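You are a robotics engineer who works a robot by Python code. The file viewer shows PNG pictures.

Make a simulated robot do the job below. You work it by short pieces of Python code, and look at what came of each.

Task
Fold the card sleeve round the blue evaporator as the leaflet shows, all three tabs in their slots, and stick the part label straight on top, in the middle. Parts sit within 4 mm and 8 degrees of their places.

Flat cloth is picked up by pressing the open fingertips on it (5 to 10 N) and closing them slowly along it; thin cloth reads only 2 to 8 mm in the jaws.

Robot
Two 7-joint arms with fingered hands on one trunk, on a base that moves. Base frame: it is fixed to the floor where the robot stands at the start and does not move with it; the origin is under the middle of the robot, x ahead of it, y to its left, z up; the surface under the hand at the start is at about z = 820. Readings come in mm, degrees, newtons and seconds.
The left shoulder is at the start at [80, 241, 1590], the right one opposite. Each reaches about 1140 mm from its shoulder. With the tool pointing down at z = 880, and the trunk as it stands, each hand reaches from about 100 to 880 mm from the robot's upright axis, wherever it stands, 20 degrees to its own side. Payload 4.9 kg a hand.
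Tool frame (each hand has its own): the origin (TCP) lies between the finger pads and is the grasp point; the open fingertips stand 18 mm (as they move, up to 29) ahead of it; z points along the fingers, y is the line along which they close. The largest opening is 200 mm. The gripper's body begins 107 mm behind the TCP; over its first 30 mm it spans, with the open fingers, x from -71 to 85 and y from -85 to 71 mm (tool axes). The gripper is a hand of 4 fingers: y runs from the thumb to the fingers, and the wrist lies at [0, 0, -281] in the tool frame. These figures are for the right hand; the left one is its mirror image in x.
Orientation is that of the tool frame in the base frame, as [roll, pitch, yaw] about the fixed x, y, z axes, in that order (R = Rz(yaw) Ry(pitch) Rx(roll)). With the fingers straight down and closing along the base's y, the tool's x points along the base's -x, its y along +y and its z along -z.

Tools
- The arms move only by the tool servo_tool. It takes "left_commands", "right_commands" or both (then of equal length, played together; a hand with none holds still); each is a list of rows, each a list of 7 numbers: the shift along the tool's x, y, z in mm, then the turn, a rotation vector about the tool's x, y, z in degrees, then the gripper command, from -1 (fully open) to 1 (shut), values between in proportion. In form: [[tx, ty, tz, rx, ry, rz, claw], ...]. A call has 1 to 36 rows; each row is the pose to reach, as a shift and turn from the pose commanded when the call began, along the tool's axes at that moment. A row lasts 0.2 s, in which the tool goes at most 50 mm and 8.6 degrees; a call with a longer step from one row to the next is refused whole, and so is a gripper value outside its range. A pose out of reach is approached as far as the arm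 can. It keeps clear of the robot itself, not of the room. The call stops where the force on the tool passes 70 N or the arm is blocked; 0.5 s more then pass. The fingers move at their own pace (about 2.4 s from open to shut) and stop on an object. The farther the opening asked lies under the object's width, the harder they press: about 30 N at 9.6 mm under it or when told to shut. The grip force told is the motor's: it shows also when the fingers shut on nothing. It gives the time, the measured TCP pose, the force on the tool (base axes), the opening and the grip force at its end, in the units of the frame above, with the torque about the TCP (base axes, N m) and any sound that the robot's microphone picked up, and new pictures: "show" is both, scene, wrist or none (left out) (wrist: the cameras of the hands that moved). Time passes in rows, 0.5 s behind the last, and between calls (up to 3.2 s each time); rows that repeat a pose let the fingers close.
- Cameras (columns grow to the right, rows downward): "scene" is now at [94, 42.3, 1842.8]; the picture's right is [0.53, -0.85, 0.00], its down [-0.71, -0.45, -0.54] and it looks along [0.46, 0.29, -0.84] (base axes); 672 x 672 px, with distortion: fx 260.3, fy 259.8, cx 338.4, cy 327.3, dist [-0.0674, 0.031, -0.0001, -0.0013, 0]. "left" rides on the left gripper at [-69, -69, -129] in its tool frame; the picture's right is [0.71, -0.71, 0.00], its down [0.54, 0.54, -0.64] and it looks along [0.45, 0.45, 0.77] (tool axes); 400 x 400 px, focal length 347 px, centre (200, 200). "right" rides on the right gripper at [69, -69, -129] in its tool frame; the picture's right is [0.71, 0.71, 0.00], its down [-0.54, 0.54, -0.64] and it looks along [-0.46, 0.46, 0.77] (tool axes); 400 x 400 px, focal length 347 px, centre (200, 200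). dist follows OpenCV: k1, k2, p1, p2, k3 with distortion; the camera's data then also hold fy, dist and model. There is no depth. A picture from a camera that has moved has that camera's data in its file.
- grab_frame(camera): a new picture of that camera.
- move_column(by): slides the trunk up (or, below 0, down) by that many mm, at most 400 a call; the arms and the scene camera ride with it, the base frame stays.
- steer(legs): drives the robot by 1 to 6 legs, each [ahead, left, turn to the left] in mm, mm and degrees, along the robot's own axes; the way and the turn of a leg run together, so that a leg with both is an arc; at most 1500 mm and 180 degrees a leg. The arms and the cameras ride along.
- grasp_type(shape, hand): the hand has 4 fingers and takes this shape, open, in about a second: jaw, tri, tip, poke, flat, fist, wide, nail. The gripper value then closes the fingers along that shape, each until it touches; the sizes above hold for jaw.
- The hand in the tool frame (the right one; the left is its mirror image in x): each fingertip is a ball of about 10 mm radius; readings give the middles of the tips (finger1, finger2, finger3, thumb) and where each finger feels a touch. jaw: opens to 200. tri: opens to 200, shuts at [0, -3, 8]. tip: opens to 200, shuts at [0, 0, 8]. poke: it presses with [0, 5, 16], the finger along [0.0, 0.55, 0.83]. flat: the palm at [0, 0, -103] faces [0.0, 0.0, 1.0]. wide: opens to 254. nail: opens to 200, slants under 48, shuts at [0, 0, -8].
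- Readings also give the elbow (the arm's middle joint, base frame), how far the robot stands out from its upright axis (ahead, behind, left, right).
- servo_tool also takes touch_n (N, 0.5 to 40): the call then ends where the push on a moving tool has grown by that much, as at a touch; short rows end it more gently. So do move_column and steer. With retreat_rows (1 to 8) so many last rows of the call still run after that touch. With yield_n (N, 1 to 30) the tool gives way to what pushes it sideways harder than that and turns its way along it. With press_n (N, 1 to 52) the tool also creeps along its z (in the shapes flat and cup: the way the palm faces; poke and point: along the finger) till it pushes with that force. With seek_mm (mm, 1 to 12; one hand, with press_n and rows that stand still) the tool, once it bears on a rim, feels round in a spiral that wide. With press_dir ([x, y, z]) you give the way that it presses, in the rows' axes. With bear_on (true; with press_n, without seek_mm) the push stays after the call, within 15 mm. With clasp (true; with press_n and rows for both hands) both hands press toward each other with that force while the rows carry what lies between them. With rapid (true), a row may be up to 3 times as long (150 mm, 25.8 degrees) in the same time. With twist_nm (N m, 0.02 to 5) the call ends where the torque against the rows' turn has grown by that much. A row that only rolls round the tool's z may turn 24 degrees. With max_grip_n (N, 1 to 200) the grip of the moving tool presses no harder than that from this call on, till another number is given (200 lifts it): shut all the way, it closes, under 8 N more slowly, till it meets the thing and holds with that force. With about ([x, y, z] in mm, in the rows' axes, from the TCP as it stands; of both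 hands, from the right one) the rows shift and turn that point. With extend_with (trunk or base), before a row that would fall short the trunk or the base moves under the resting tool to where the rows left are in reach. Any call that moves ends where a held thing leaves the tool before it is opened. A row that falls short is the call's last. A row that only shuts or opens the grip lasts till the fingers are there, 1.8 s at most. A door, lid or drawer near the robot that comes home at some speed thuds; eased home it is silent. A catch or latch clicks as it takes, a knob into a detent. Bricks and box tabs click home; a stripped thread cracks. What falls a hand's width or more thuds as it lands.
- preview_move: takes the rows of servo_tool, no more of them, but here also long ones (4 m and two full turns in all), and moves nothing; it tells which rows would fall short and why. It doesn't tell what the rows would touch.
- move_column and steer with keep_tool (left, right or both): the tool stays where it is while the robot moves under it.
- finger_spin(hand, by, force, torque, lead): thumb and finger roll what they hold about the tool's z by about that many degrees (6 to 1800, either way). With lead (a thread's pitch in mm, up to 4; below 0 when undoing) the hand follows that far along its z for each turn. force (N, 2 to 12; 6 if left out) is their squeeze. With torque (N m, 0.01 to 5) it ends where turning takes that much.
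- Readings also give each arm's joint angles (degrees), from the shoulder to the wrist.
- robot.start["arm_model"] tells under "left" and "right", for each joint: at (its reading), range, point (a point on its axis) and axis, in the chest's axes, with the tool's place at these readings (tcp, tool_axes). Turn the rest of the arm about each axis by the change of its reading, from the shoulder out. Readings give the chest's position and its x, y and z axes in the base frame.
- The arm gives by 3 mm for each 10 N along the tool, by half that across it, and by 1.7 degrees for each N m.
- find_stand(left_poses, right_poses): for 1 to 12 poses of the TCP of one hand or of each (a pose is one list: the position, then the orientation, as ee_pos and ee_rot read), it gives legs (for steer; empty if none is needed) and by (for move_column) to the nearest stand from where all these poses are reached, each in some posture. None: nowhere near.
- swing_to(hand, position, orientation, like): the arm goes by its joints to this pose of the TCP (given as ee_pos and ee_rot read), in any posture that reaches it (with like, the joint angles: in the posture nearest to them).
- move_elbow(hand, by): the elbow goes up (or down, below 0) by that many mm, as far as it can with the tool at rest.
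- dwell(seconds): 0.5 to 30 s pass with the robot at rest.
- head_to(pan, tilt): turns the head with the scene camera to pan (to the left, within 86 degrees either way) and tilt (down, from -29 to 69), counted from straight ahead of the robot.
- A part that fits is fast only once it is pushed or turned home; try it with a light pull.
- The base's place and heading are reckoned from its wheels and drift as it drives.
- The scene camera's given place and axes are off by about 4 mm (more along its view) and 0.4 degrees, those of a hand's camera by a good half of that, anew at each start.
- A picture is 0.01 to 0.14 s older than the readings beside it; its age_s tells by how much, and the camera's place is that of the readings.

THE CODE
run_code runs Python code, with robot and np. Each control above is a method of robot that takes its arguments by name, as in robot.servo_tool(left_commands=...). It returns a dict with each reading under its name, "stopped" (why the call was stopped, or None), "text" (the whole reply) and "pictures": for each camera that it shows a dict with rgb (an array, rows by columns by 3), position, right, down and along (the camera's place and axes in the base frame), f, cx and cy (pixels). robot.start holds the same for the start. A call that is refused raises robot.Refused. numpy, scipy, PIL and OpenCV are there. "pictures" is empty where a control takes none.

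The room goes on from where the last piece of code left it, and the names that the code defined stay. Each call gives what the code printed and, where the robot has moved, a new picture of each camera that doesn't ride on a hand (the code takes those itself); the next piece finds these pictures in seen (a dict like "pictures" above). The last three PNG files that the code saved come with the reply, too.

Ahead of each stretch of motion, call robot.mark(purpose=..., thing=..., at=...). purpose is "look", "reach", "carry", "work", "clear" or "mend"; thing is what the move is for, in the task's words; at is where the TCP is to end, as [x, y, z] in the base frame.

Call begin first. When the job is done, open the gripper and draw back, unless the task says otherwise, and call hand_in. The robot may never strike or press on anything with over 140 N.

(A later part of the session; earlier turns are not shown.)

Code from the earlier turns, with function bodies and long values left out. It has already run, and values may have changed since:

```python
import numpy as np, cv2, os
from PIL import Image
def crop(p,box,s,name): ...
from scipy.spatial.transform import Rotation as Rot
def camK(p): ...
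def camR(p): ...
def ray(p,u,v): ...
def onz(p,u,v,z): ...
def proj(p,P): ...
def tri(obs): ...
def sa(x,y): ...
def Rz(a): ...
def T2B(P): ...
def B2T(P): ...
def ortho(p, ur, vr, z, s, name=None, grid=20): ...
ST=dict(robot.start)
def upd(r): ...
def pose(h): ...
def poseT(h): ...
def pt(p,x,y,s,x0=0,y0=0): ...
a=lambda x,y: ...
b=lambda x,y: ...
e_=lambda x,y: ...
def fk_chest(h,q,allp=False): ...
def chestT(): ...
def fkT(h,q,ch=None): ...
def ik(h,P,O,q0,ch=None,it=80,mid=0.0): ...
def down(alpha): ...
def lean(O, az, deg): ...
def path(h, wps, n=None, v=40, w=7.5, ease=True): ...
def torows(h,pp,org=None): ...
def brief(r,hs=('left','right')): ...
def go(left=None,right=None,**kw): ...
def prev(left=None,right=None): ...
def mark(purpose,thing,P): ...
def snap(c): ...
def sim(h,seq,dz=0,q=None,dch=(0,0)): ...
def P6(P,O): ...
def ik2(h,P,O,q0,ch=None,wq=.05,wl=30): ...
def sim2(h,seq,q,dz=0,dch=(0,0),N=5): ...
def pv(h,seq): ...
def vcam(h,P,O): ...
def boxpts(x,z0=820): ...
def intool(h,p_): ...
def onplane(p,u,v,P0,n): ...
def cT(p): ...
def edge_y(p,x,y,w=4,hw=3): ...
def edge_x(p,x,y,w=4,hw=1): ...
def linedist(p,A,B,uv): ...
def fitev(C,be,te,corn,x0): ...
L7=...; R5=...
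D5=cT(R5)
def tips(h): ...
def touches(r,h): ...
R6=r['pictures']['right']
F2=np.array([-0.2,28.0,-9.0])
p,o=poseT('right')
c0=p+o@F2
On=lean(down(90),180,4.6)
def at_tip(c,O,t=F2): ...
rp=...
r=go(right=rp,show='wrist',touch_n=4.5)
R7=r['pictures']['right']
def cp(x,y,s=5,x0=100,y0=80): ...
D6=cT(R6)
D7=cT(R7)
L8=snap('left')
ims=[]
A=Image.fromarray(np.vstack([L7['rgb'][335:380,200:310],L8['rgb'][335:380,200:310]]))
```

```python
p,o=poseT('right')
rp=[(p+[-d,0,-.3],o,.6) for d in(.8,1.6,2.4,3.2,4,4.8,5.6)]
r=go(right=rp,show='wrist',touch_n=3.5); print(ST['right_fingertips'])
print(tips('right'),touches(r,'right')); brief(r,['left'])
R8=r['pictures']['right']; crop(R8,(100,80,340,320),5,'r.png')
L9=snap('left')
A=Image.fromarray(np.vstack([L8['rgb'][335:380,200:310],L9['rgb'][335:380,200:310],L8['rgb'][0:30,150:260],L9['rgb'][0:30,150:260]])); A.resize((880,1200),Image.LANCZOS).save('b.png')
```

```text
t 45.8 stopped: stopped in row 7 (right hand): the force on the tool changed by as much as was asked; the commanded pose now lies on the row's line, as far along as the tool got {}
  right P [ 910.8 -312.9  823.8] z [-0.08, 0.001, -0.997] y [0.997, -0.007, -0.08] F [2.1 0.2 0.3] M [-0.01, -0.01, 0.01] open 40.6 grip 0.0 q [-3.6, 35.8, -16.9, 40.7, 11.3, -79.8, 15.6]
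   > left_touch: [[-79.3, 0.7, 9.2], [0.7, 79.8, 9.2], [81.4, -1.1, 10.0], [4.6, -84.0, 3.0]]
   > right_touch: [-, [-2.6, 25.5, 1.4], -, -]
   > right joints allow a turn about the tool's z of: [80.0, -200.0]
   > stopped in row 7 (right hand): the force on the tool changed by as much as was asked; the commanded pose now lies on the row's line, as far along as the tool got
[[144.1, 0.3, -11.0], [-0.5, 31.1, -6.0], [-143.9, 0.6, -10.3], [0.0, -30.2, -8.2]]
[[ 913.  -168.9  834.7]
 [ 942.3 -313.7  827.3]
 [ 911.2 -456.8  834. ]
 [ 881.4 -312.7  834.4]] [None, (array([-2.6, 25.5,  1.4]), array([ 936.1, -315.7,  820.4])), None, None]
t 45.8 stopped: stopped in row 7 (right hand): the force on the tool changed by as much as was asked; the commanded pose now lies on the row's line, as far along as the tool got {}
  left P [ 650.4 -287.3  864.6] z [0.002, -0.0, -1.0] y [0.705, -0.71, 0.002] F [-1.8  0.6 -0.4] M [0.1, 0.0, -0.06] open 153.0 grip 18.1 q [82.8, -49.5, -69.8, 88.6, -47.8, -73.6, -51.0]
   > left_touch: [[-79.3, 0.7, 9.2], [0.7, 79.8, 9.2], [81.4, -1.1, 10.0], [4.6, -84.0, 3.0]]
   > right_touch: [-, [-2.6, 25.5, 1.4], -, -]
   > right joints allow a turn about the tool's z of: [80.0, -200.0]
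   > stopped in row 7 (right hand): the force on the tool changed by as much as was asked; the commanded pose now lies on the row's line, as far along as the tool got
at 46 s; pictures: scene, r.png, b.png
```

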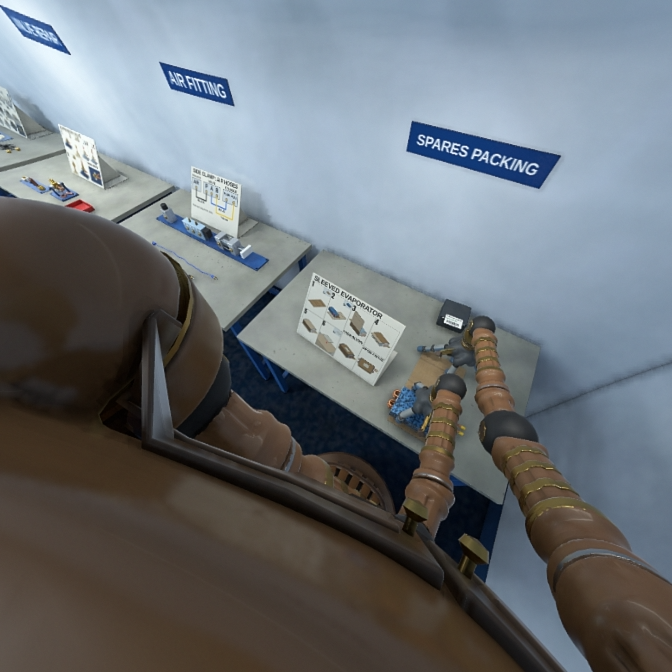

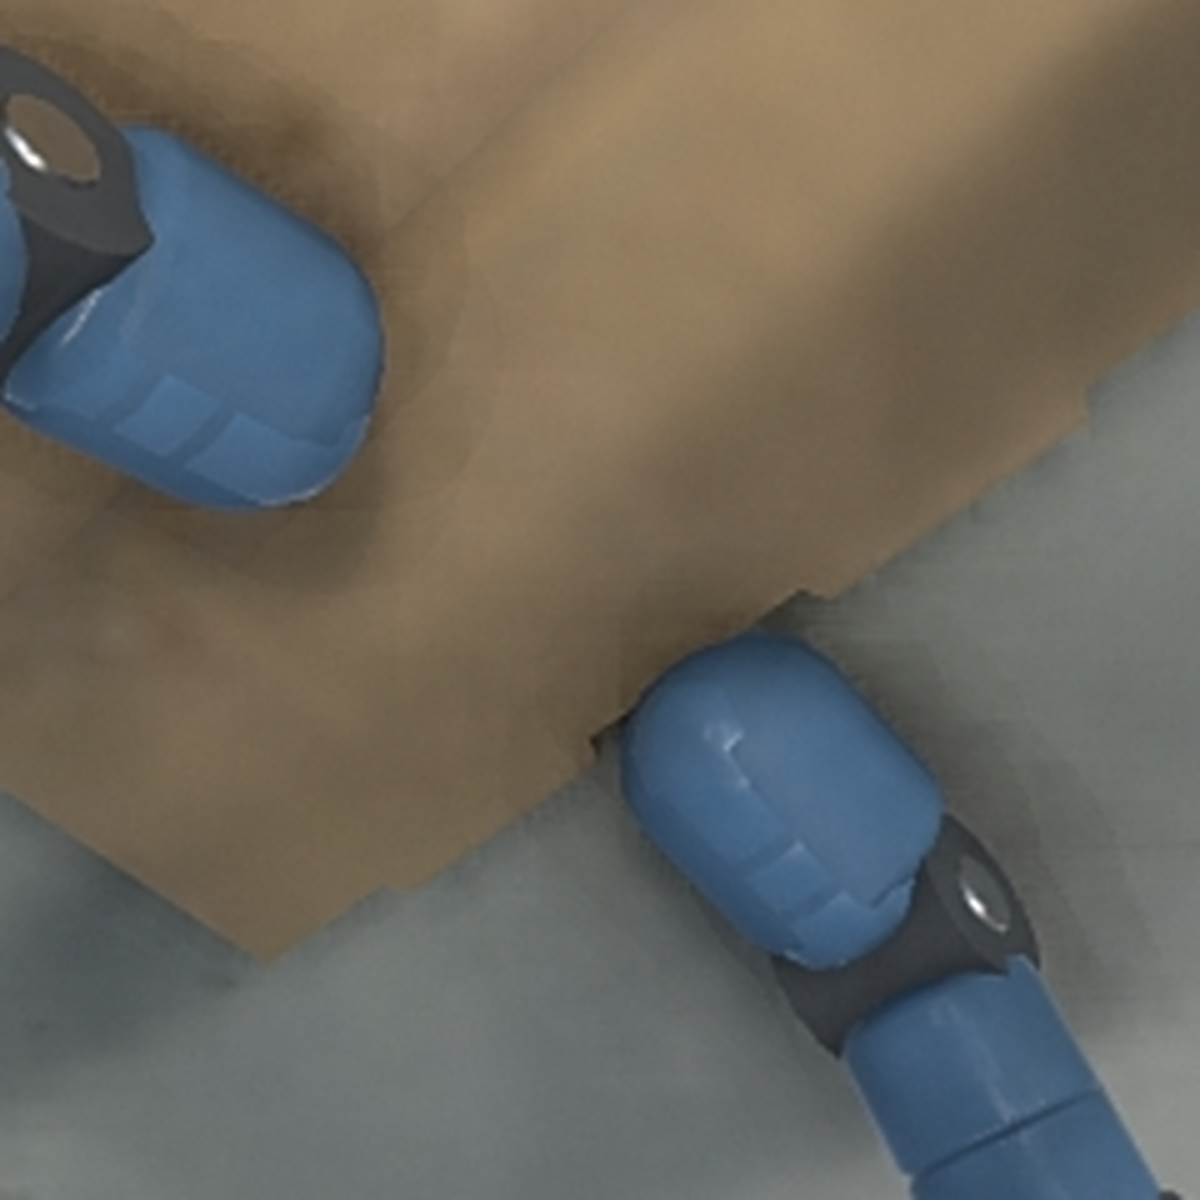

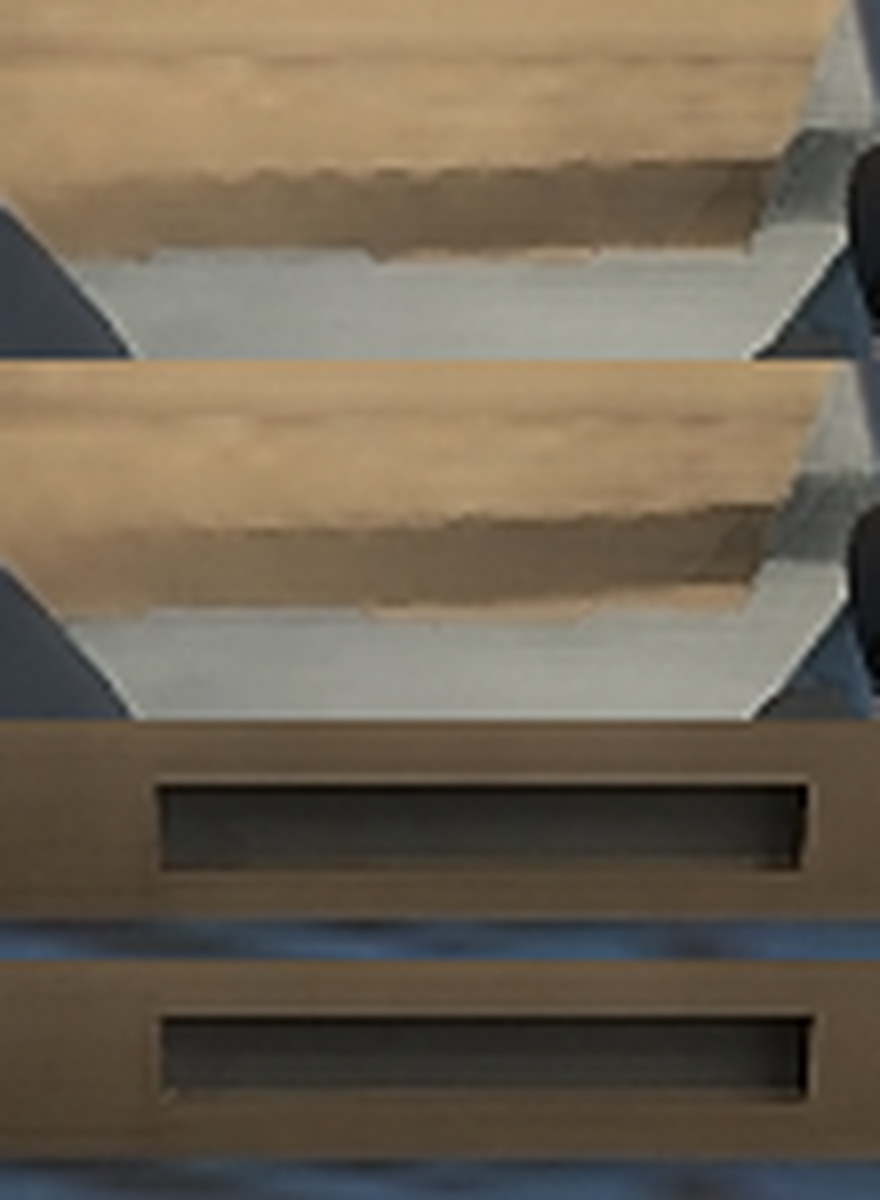

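```python
p,o=poseT('left')
r=go(left=[(p,o,0)]*4,press_n=15,bear_on=True); brief(r,['right'])
p,o=poseT('right')
rp=[(p+[-a_,0,b_],o,.6) for a_,b_ in((.8,0),(1.3,1),(1.6,3),(1.8,6),(2,9),(2.3,12))]
r=go(right=rp,show='wrist'); print(ST['right_fingertips'])
print(tips('right'),touches(r,'right')); brief(r,['left'])
R9=r['pictures']['right']; crop(R9,(100,80,340,320),5,'r.png')
L10=snap('left')
A=Image.fromarray(np.vstack([L9['rgb'][335:385,200:310],L10['rgb'][335:385,200:310],L9['rgb'][0:30,150:260],L10['rgb'][0:30,150:260]])); A.resize((880,1280),Image.LANCZOS).save('b.png')
```

```text
t 47.1 stopped: None {}
  left P [ 650.6 -287.5  864.2] z [0.002, -0.0, -1.0] y [0.705, -0.71, 0.002] F [-3.2  0.7 10.3] M [0.1, 0.06, -0.01] open 152.5 grip 17.6 q [83.0, -49.4, -69.9, 88.4, -47.9, -73.5, -50.9]
   > left_touch: [[-78.9, 0.4, 9.1], [-0.4, 79.0, 9.0], [80.4, -2.2, 9.3], [4.8, -84.9, 3.8]]
   > right_touch: [-, [-0.9, 24.2, 1.7], -, -]
   > left joints allow a turn about the tool's z of: [150.0, -70.0]
t 47.1 stopped: None {}
  right P [ 911.2 -313.1  823.3] z [-0.08, -0.001, -0.997] y [0.997, -0.009, -0.08] F [ 4.3 -1.5  0.8] M [-0.01, -0.02, 0.01] open 40.3 grip 0.1 q [-3.7, 36.1, -16.8, 40.1, 11.4, -79.4, 15.6]
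   > left_touch: [[-78.9, 0.4, 9.1], [-0.4, 79.0, 9.0], [80.4, -2.2, 9.3], [4.8, -84.9, 3.8]]
   > right_touch: [-, [-0.9, 24.2, 1.7], -, -]
   > left joints allow a turn about the tool's z of: [150.0, -70.0]
t 48.8 stopped: None {}
  right P [ 910.3 -313.3  837.4] z [-0.075, -0.001, -0.997] y [0.997, -0.009, -0.075] F [ 7.3 -1.1  0.5] M [-0.01, -0.03, -0.01] open 40.1 grip 0.0 q [-3.1, 34.6, -16.9, 44.7, 10.8, -82.3, 16.0]
   > left_touch: [[-78.5, 0.5, 9.3], [-0.5, 80.2, 9.1], [81.4, -1.9, 8.6], [5.4, -84.0, 3.3]]
   > right_touch: [-, [-2.7, 24.8, 2.4], -, -]
   > right joints allow a turn about the tool's z of: [80.0, -200.0]
[[144.1, 0.3, -11.0], [-0.1, 30.1, -6.9], [-143.9, 0.6, -10.3], [0.0, -30.2, -8.2]]
[[ 912.7 -169.2  848.1]
 [ 940.9 -313.6  842. ]
 [ 910.5 -457.2  847.9]
 [ 880.8 -313.   847.8]] [None, (array([-2.7, 24.8,  2.4]), array([ 934.9, -316.2,  833.2])), None, None]
t 48.8 stopped: None {}
  left P [ 650.7 -286.6  863.3] z [0.002, -0.0, -1.0] y [0.706, -0.708, 0.002] F [-0.7  0.5  9.5] M [0.1, 0.04, 0.03] open 152.5 grip 18.2 q [82.9, -49.4, -69.8, 88.5, -47.8, -73.5, -50.9]
   > left_touch: [[-78.5, 0.5, 9.3], [-0.5, 80.2, 9.1], [81.4, -1.9, 8.6], [5.4, -84.0, 3.3]]
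   > right_touch: [-, [-2.7, 24.8, 2.4], -, -]
   > right joints allow a turn about the tool's z of: [80.0, -200.0]
at 49 s; pictures: scene, r.png, b.png
```

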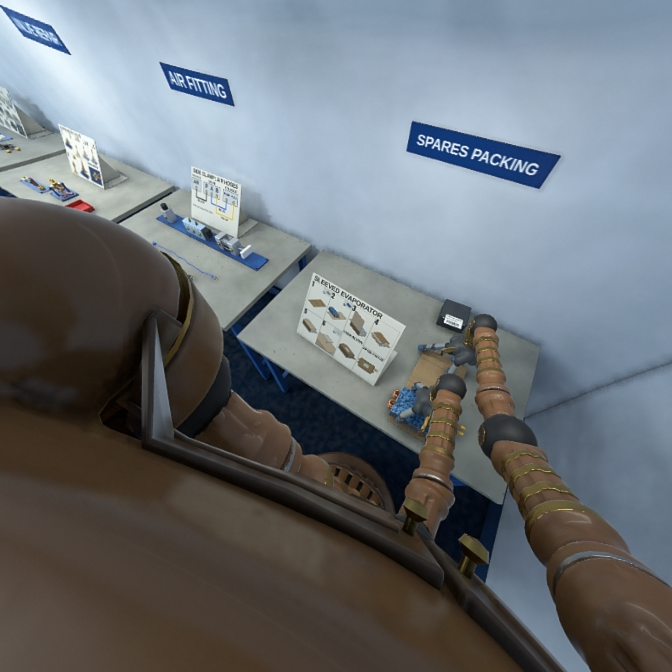

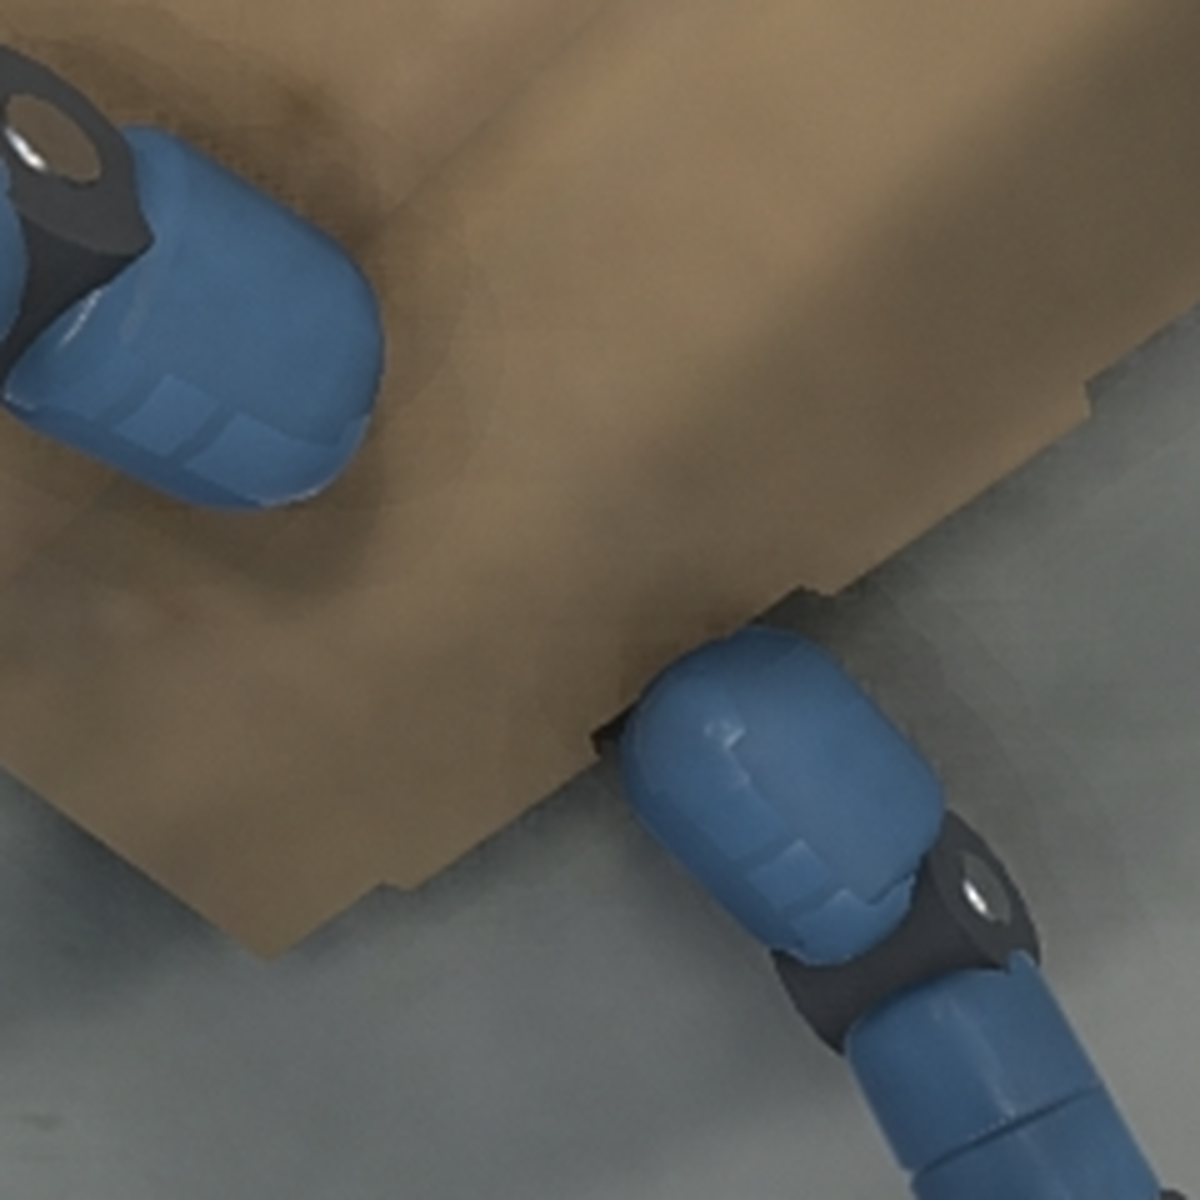

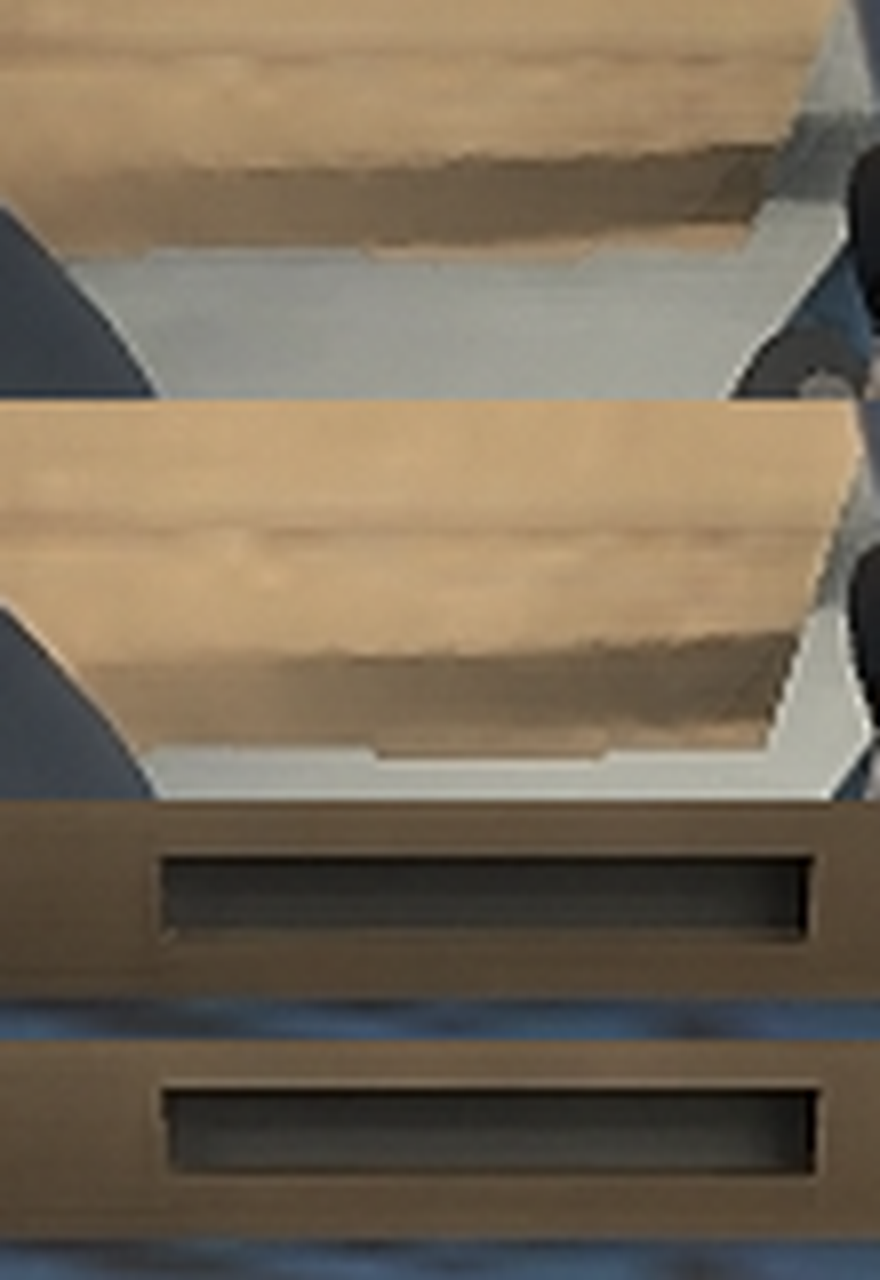

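```python
NT=np.array([0,24.6,2.0]); H1=np.array([707.,821.])
p,o=poseT('right'); c=p+o@NT; Rr=np.hypot(c[0]-H1[0],c[2]-H1[1]); ph0=np.degrees(np.arctan2(c[2]-H1[1],c[0]-H1[0])); print(c,Rr,ph0)
def ease(n):
    k=np.arange(1,n+1); sp=np.minimum(1,np.minimum(k/2.5,(n+1-k)/2.5)); return np.cumsum(sp)/sp.sum()
def arc(H,R_,a,v): a=np.radians(a); return np.array([H[0]+R_*np.cos(a),v,H[1]+R_*np.sin(a)])
rp=[(arc(H1,Rr,ph0+(42-ph0)*s,c[1])-o@NT,o,.6) for s in ease(16)]; rp+=[rp[-1]]*2
r=prev(right=rp)
if 'every row' in r['text']:
    a=np.radians(25); d=o.T@np.array([-np.cos(a),0,-np.sin(a)])
    mark('work','card sleeve',rp[-1][0])
    r=go(right=rp,show='wrist',press_n=4.5,press_dir=[float(x) for x in d]); print(ST['right_fingertips'],B2T(r['right_mean force']) if 'right_mean force' in r else None)
    print(tips('right'),touches(r,'right')); brief(r,['left'])
    p,o=poseT('right'); c=p+o@NT; print(c,np.hypot(c[0]-H1[0],c[2]-H1[1]),np.degrees(np.arctan2(c[2]-H1[1],c[0]-H1[0])))
    R10=r['pictures']['right']; crop(R10,(0,0,400,400),2.5,'r.png')
    L11=snap('left'); crop(L11,(0,0,400,400),2.5,'l.png')
```

```text
[ 934.7 -313.5  833.6] 228.06205394335356 3.1573238634171847
18 rows: every row is in reach
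right fingertips at the last pose, as now bent (base frame): [[847.0, 191.0, 988.0], [932.0, 71.0, 982.0], [962.0, -73.0, 988.0], [877.0, 47.0, 987.0]]
t 52.9 stopped: None {}
  right P [ 841.7 -312.3  973.8] z [-0.082, 0.0, -0.997] y [0.997, -0.005, -0.082] F [-0.6  0.1 -0.2] M [-0.02, 0.03, -0.01] open 39.7 grip 0.0 q [0.5, 22.6, -17.0, 82.8, 8.1, -108.7, 18.3]
   > left_touch: [[-79.0, 0.0, 8.6], [-0.4, 80.4, 9.2], [80.9, -1.6, 9.7], [5.2, -83.9, 3.1]]
   > right joints allow a turn about the tool's z of: [60.0, -220.0]
[[144.1, 0.3, -11.0], [0.0, 27.9, -8.2], [-143.9, 0.6, -10.3], [0.0, -30.2, -8.2]] [-0.4 -0.1  0.1]
[[ 843.7 -168.2  984.7]
 [ 870.2 -312.5  979.7]
 [ 842.4 -456.2  984. ]
 [ 812.3 -312.2  984.4]] None
t 52.9 stopped: None {}
  left P [ 650.7 -286.6  863.3] z [0.002, -0.0, -1.0] y [0.706, -0.708, 0.002] F [-1.   0.2  9.8] M [0.08, 0.03, 0.02] open 152.6 grip 18.1 q [83.0, -49.4, -69.9, 88.3, -47.8, -73.5, -50.9]
   > left_touch: [[-79.0, 0.0, 8.6], [-0.4, 80.4, 9.2], [80.9, -1.6, 9.7], [5.2, -83.9, 3.1]]
   > right joints allow a turn about the tool's z of: [60.0, -220.0]
[ 866.1 -312.4  969.8] 217.83486232148186 43.08205955659753
at 53 s; pictures: scene, r.png, l.png
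```

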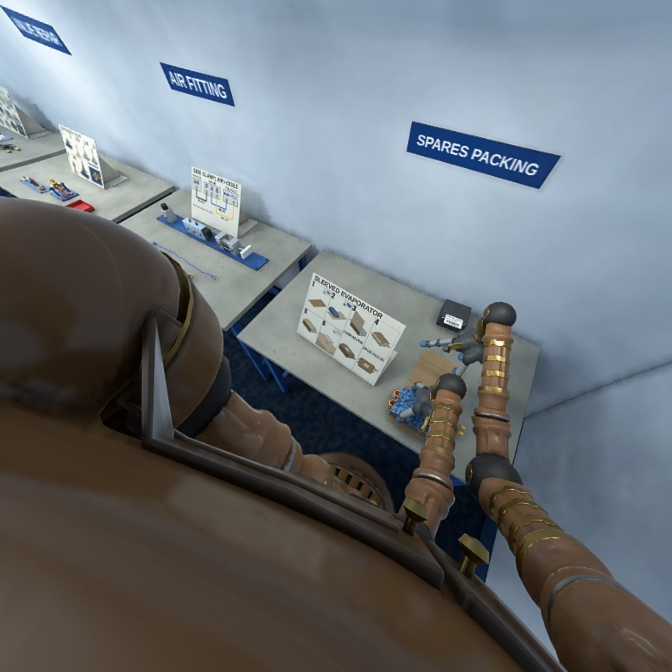

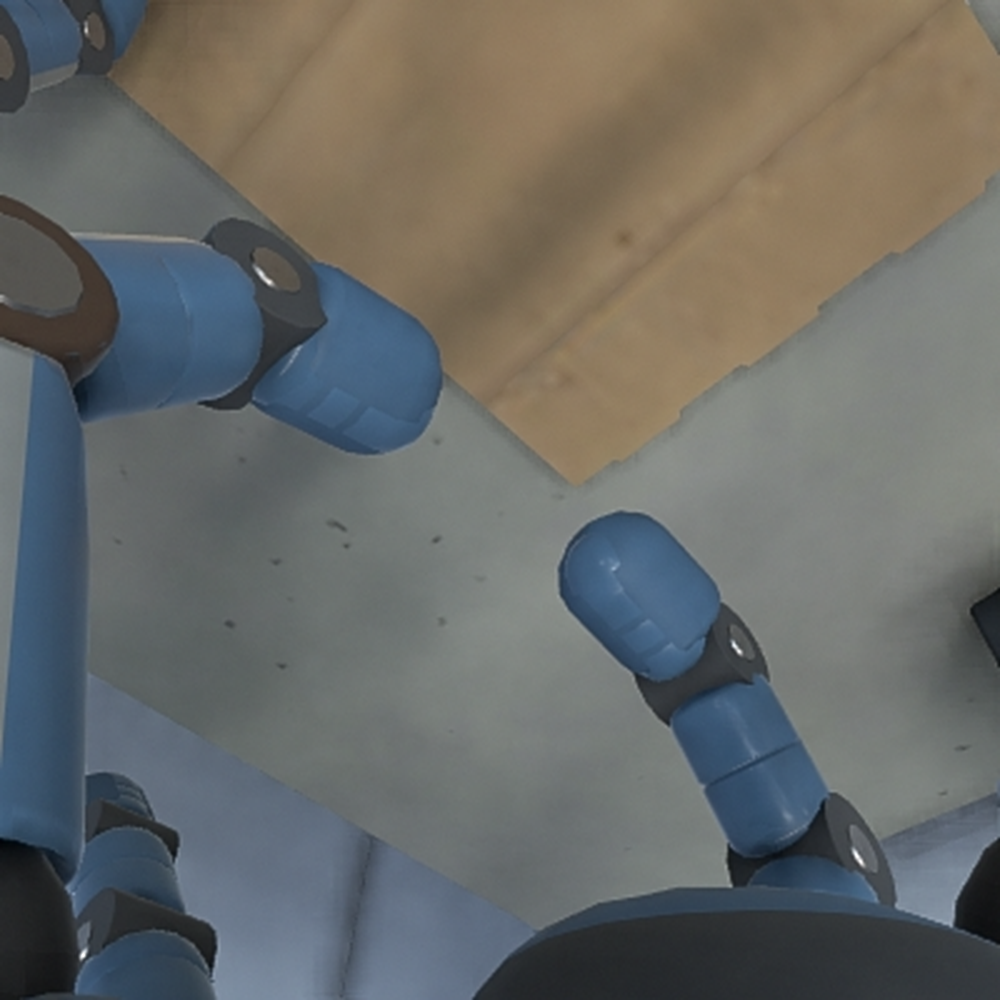

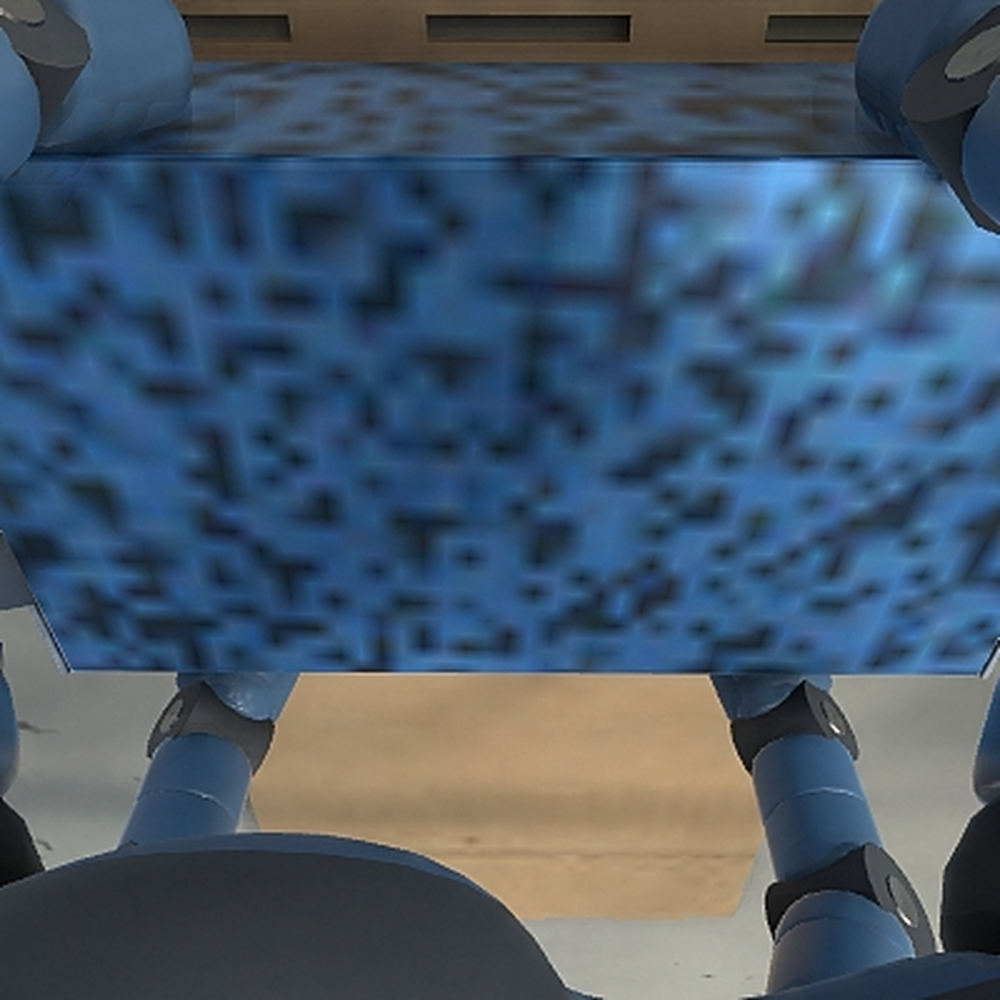

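```python
Opk=lean(down(180),90,35)
rp=path('right',[([845,-400,965],lean(down(115),90,8),.6),([840,-455,915],Opk,.6)])
p,o=poseT('left'); n=len(rp)
lp=[(p,o,0)]*(n-7)+[(p,o,c_) for c_ in(-.45,-.55,-.7,-.85,-1,-1,-1)]
r=prev(left=lp,right=rp)
if 'every row' in r['text']:
    mark('mend','card sleeve',[840,-455,915])
    r=go(left=lp,right=rp,show='wrist'); L12=r['pictures']['left']
    r=upd(robot.grasp_type(shape='poke',hand='right')); print(ST['right_fingertips'],ST['right_opening'])
    R11=snap('right'); crop(R11,(0,0,400,400),2.5,'r.png'); crop(L12,(0,0,400,400),2.5,'l.png')
    S2=snap('scene'); crop(S2,(420,330,600,470),7,'a.png')
```

```text
15 rows: every row is in reach
left fingertips at the last pose, as now bent (base frame): [[676.0, -74.0, 849.0], [791.0, -24.0, 850.0], [744.0, 81.0, 850.0], [629.0, 33.0, 849.0]]
right fingertips at the last pose, as now bent (base frame): [[822.0, -140.0, 924.0], [944.0, -58.0, 938.0], [1086.0, -24.0, 924.0], [963.0, -103.0, 904.0]]
t 56.4 stopped: None {}
  left P [ 650.3 -285.7  858.7] z [0.002, -0.002, -1.0] y [0.705, -0.71, 0.003] F [ 0.9 -0.5  0.3] M [-0.01, -0.02, -0.01] open 199.4 grip 0.0 q [83.1, -49.0, -69.6, 87.9, -47.3, -73.1, -51.0]
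  right P [ 839.  -456.2  915.6] z [-0.0, 0.575, -0.818] y [0.002, 0.818, 0.575] F [ 0.1  0.4 -0.6] M [-0.0, 0.02, 0.0] open 39.7 grip 0.0 q [27.3, 19.8, -14.6, 71.8, 39.2, -97.9, -100.1]
   > left joints allow a turn about the tool's z of: [150.0, -80.0]
   > right joints allow a turn about the tool's z of: [280.0, -70.0]
[[32.1, 0.1, -37.6], [0.4, 33.3, -35.3], [-31.9, -0.6, -37.1], [0.0, 2.6, 6.6]] 0.1
at 58 s; pictures: scene, r.png, l.png, a.png
```

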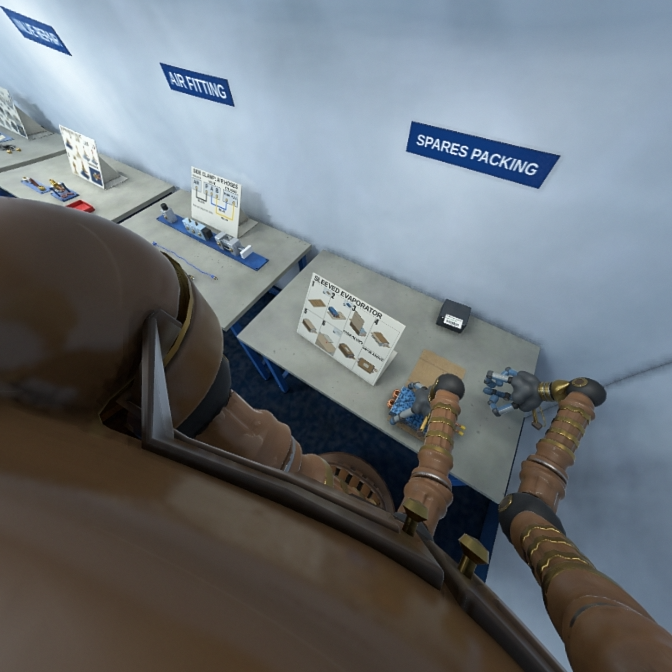

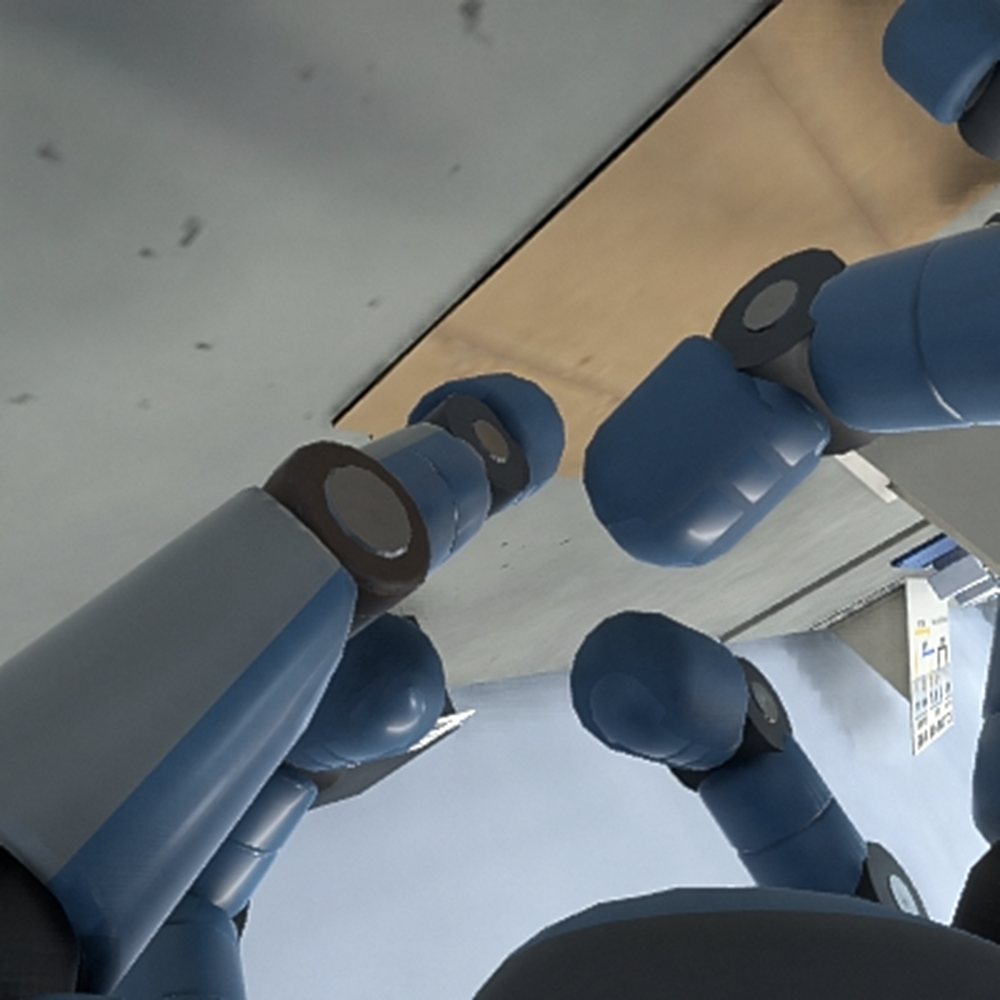

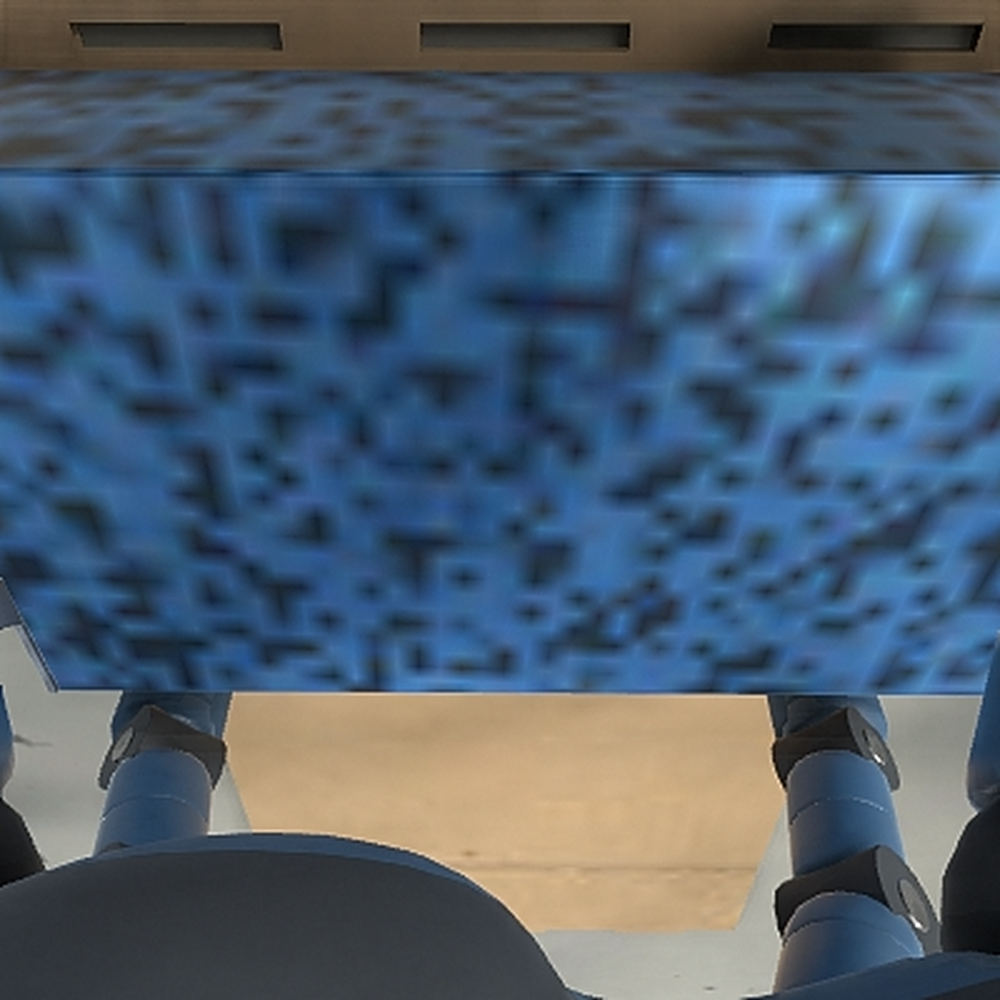

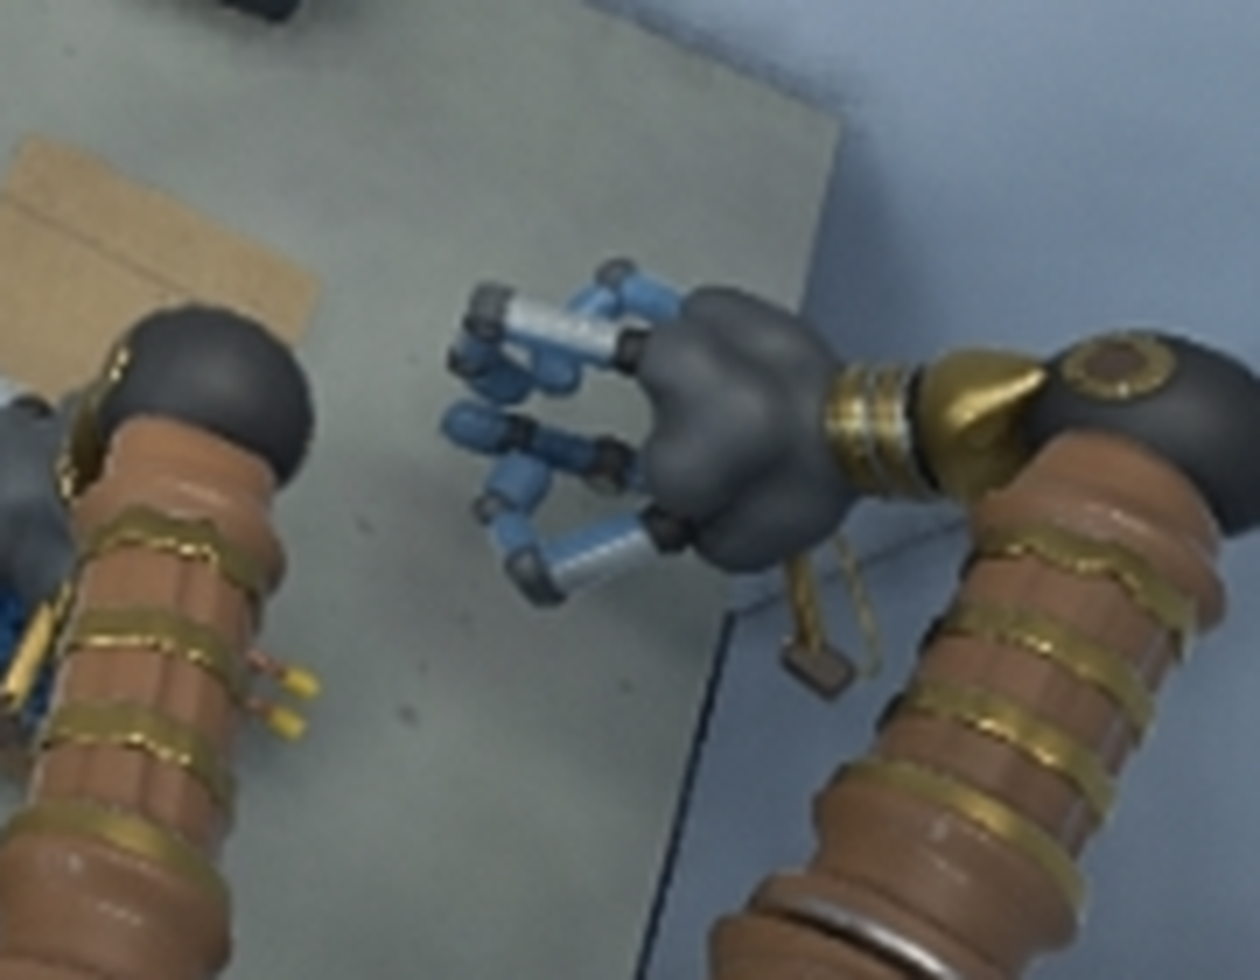

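```python
C12=cT(L12)
sn=[(x,edge_y(L12,x,8,3)) for x in(40,100,180,240,320,380)]; sf=[(x,edge_y(L12,x,19,2)) for x in(40,100,180,240,320,380)]
sx=[edge_x(L12,x,14) for x in(113,168,252,307)]
for z in(821,822,823): print(z,np.array([onz(C12,x,y,z)[0] for x,y in sn]),np.array([onz(C12,x,y,z)[0] for x,y in sf]),np.array([onz(C12,x,14,z)[1] for x in sx]))
print('front edge',[onz(C12,x,edge_y(L12,x,28,2),822)[:2] for x in(20,120,260,380)])
print('rear top corner',onz(C12,23.0,275.5,872),onz(C12,390,277.5,872))
# finger model
Rt=intool('right',R11)
print('thumb pins',[onplane(Rt,x/2.5-.5,y/2.5-.5,[11,0,0],[1,0,0]) for x,y in[(489,440),(368,508)]])
print('f2 pins',[onplane(Rt,x/2.5-.5,y/2.5-.5,[11,0,0],[1,0,0]) for x,y in[(763,700),(902,893)]])
def chain(pts,r,n=4):
    out=[]
    for a_,b_ in zip(pts[:-1],pts[1:]):
        for s in np.linspace(0,1,n): out.append([*(np.array(a_)*(1-s)+np.array(b_)*s),r])
    return out
def handmodel(h,shape,opening=40):
    sx=1 if h=='right' else -1
    M=[[0,0,-140,55],[0,0,-200,30],[0,0,-240,35],[0,0,-281,48],[69*sx,-69,-135,20],[45*sx,-45,-150,14]]
    for x,y in((45,0),(-45,0),(0,45),(0,-45)): M.append([x,y,-135,32])
    M.append([35*sx,35,-135,38]); M.append([35*sx,-35,-145,32])
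    if shape=='poke':
        M+=chain([[0,2.6,6.6],[0,-12,-15],[0,-40,-48],[0,-56,-115]],12)
        for d in([1,0],[-1,0],[0,1]): M+=chain([[d[0]*r_,d[1]*r_,z_] for r_,z_ in((32,-37),(58,-39),(89,-66),(56,-118))],13)
    if shape=='nail':
        a_=opening/2+9
        for s_ in(1,-1):
            M+=chain([[0,s_*a_,-8.5],[0,s_*(a_+24),-20],[0,s_*(a_+49),-52],[0,s_*56,-115]],12)
            M+=chain([[s_*145,0,-11],[s_*100,0,-60],[s_*56,0,-115]],12,6)
    if shape in('jaw','tip'):
        a_=opening/2+10; k_=56+(a_-10)*.32+14*(1-abs(a_-60)/50)*.5
        for d in([0,1],[0,-1])+(([1,0],[-1,0]) if shape=='jaw' else ()):
            M+=chain([[d[0]*r_,d[1]*r_,z_] for r_,z_ in((a_,8),(a_+(110-a_)*.12-5*(a_>90),-18),(k_,-55),(56,-115))],12)
        if shape=='tip':
            for s_ in(1,-1): M+=chain([[s_*145,0,-11],[s_*100,0,-60],[s_*56,0,-115]],12,6)
    return np.array(M,float)
def placed(M,P,O): return np.c_[M[:,:3]@O.T+np.array(P),M[:,3]]
def gap(A,B):
    d=np.linalg.norm(A[:,None,:3]-B[None,:,:3],axis=2)-A[:,None,3]-B[None,:,3]; i,j=np.unravel_index(d.argmin(),d.shape); return round(d.min(),1),A[i,:3].round(0).tolist(),B[j,:3].round(0).tolist()
ML=handmodel('left','nail'); MR=handmodel('right','poke'); PT=np.array([0,2.6,6.6])
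def Opoke(lam,yaw=0,roll=0): return Rz(np.radians(yaw))@Rot.from_rotvec([0,np.radians(-roll),0]).as_matrix()@lean(down(180),90,lam)
for vl in(-221,-251):
  for ur,yw in((850,-20),(835,-20),(835,-30),(820,-10)):
    O=Opoke(38,yw); res=[]
    for lift,vr in((0,-392),(40,-392),(40,-358)):
        A=placed(ML,[910-lift*.3,vl,824+lift],On); B=placed(MR,np.array([ur,vr,832])-O@PT,O); res.append(gap(A,B)[0])
    print(vl,ur,yw,res,'low',(B[:,2]-B[:,3])[np.linalg.norm(MR[:,:3],axis=1)>25].min().round(1))
pv('left',[([650,-284,925],down(45)),([800,-262,930],down(80)),([905,-221,885],On),([921,-221,824],On)]);
```

```text
821 [584.5 584.6 584.8 584.9 585.3 585.2] [588.4 588.5 588.7 589.5 589.1 589.7] [-323.  -299.1 -263.3 -239.5]
822 [584.3 584.4 584.6 584.7 585.1 585. ] [588.2 588.3 588.5 589.3 588.9 589.4] [-322.8 -299.  -263.4 -239.8]
823 [584.1 584.2 584.4 584.5 584.8 584.8] [588.  588.1 588.2 589.1 588.7 589.2] [-322.6 -298.9 -263.6 -240.1]
front edge [array([ 591.6, -363.3]), array([ 591.8, -320. ]), array([ 592.4, -259.3]), array([ 592.6, -207.2])]
rear top corner [ 698.9 -378.2  872. ] [ 700.9 -186.1  872. ]
thumb pins [array([ 11. , -14. , -17.3]), array([ 11. , -33.7, -50.4])]
f2 pins [array([ 11. ,  57.7, -29.4]), array([ 11. ,  92.4, -53.8])]
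-221 850 -20 [np.float64(42.3), np.float64(26.8), np.float64(15.0)] low 831.0
-221 835 -20 [np.float64(50.4), np.float64(40.1), np.float64(20.5)] low 831.0
-221 835 -30 [np.float64(51.7), np.float64(38.2), np.float64(30.8)] low 831.0
-221 820 -10 [np.float64(53.5), np.float64(46.6), np.float64(17.5)] low 831.0
-251 850 -20 [np.float64(21.8), np.float64(18.7), np.float64(-10.9)] low 831.0
-251 835 -20 [np.float64(22.3), np.float64(24.1), np.float64(-2.6)] low 831.0
-251 835 -30 [np.float64(23.4), np.float64(33.2), np.float64(9.5)] low 831.0
-251 820 -10 [np.float64(27.4), np.float64(20.6), np.float64(-5.8)] low 831.0
   left hand would fall short: row 3, 4 (row 3: joint 1 at its end (1 is at the shoulder); short by 120.0 mm and 10.0 degrees; the last pose is in reach with the trunk moved by -50.0 mm; with extend_with the robot looks for a place from which the rows are in reach)
at 58 s; pictures: scene
```

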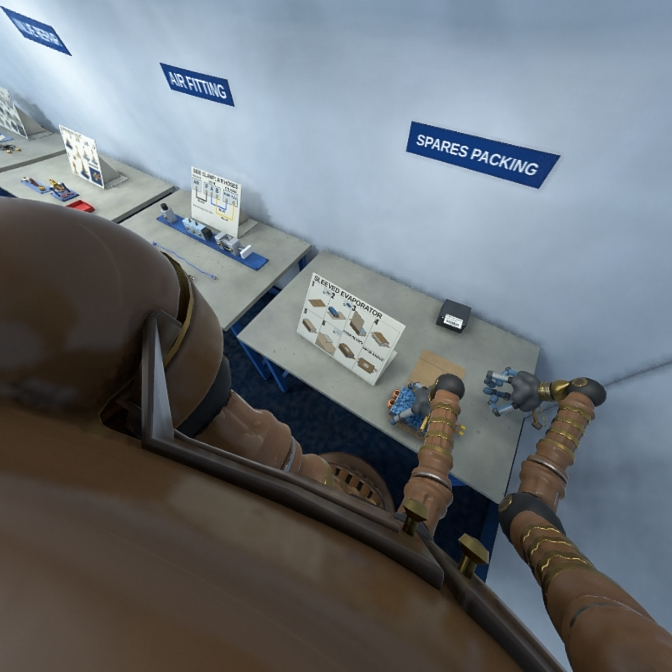

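```python
mark('clear','blue evaporator',[650,-282,930])
r=go(left=path('left',[([650,-283,930],down(45),-1)],v=25))
mark('reach','card sleeve',[650,-282,930])
r=upd(robot.steer(legs=[[40,-85,0]],keep_tool='both')); brief(r)
x,y,hd=r['robot x, y, heading']; print('robot T',B2T([x,y,0]),hd,B2T(ST['left_elbow']))
pv('left',[([800,-262,930],down(80)),([905,-221,885],On),([921,-221,824],On),([900,-221,870],On)])
L13=snap('left'); crop(L13,(0,0,400,400),2.5,'l.png')
```

```text
t 59.4 stopped: None {}
  left P [ 650.3 -284.6  931.5] z [0.009, 0.001, -1.0] y [0.711, -0.703, 0.005] F [0.2 0.  0.4] M [-0.02, -0.01, 0.03] open 199.4 grip 0.1 q [80.6, -52.4, -71.9, 97.6, -49.7, -80.0, -53.1]
   > left joints allow a turn about the tool's z of: [150.0, -60.0]
t 61.8 stopped: None {}
  left P [ 650.1 -284.4  930.3] z [0.006, 0.004, -1.0] y [0.71, -0.705, 0.002] F [ 0.7 -0.7  0.8] M [-0.02, 0.03, -0.02] open 199.4 grip 0.0 q [75.1, -50.6, -63.1, 109.3, -43.8, -82.5, -62.4]
  right P [ 837.6 -456.9  915.5] z [0.001, 0.574, -0.819] y [0.004, 0.819, 0.574] F [1.1 0.3 0.3] M [-0.02, 0.01, 0.03] open 0.1 grip 0.1 q [23.3, 11.5, -16.5, 83.0, 38.2, -96.8, -92.9]
robot T [ 218.2 -286.3    0. ] 24.3 [ 248.7 -380.7 1293.6]
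   every row is in reach
at 62 s; pictures: scene, l.png
```

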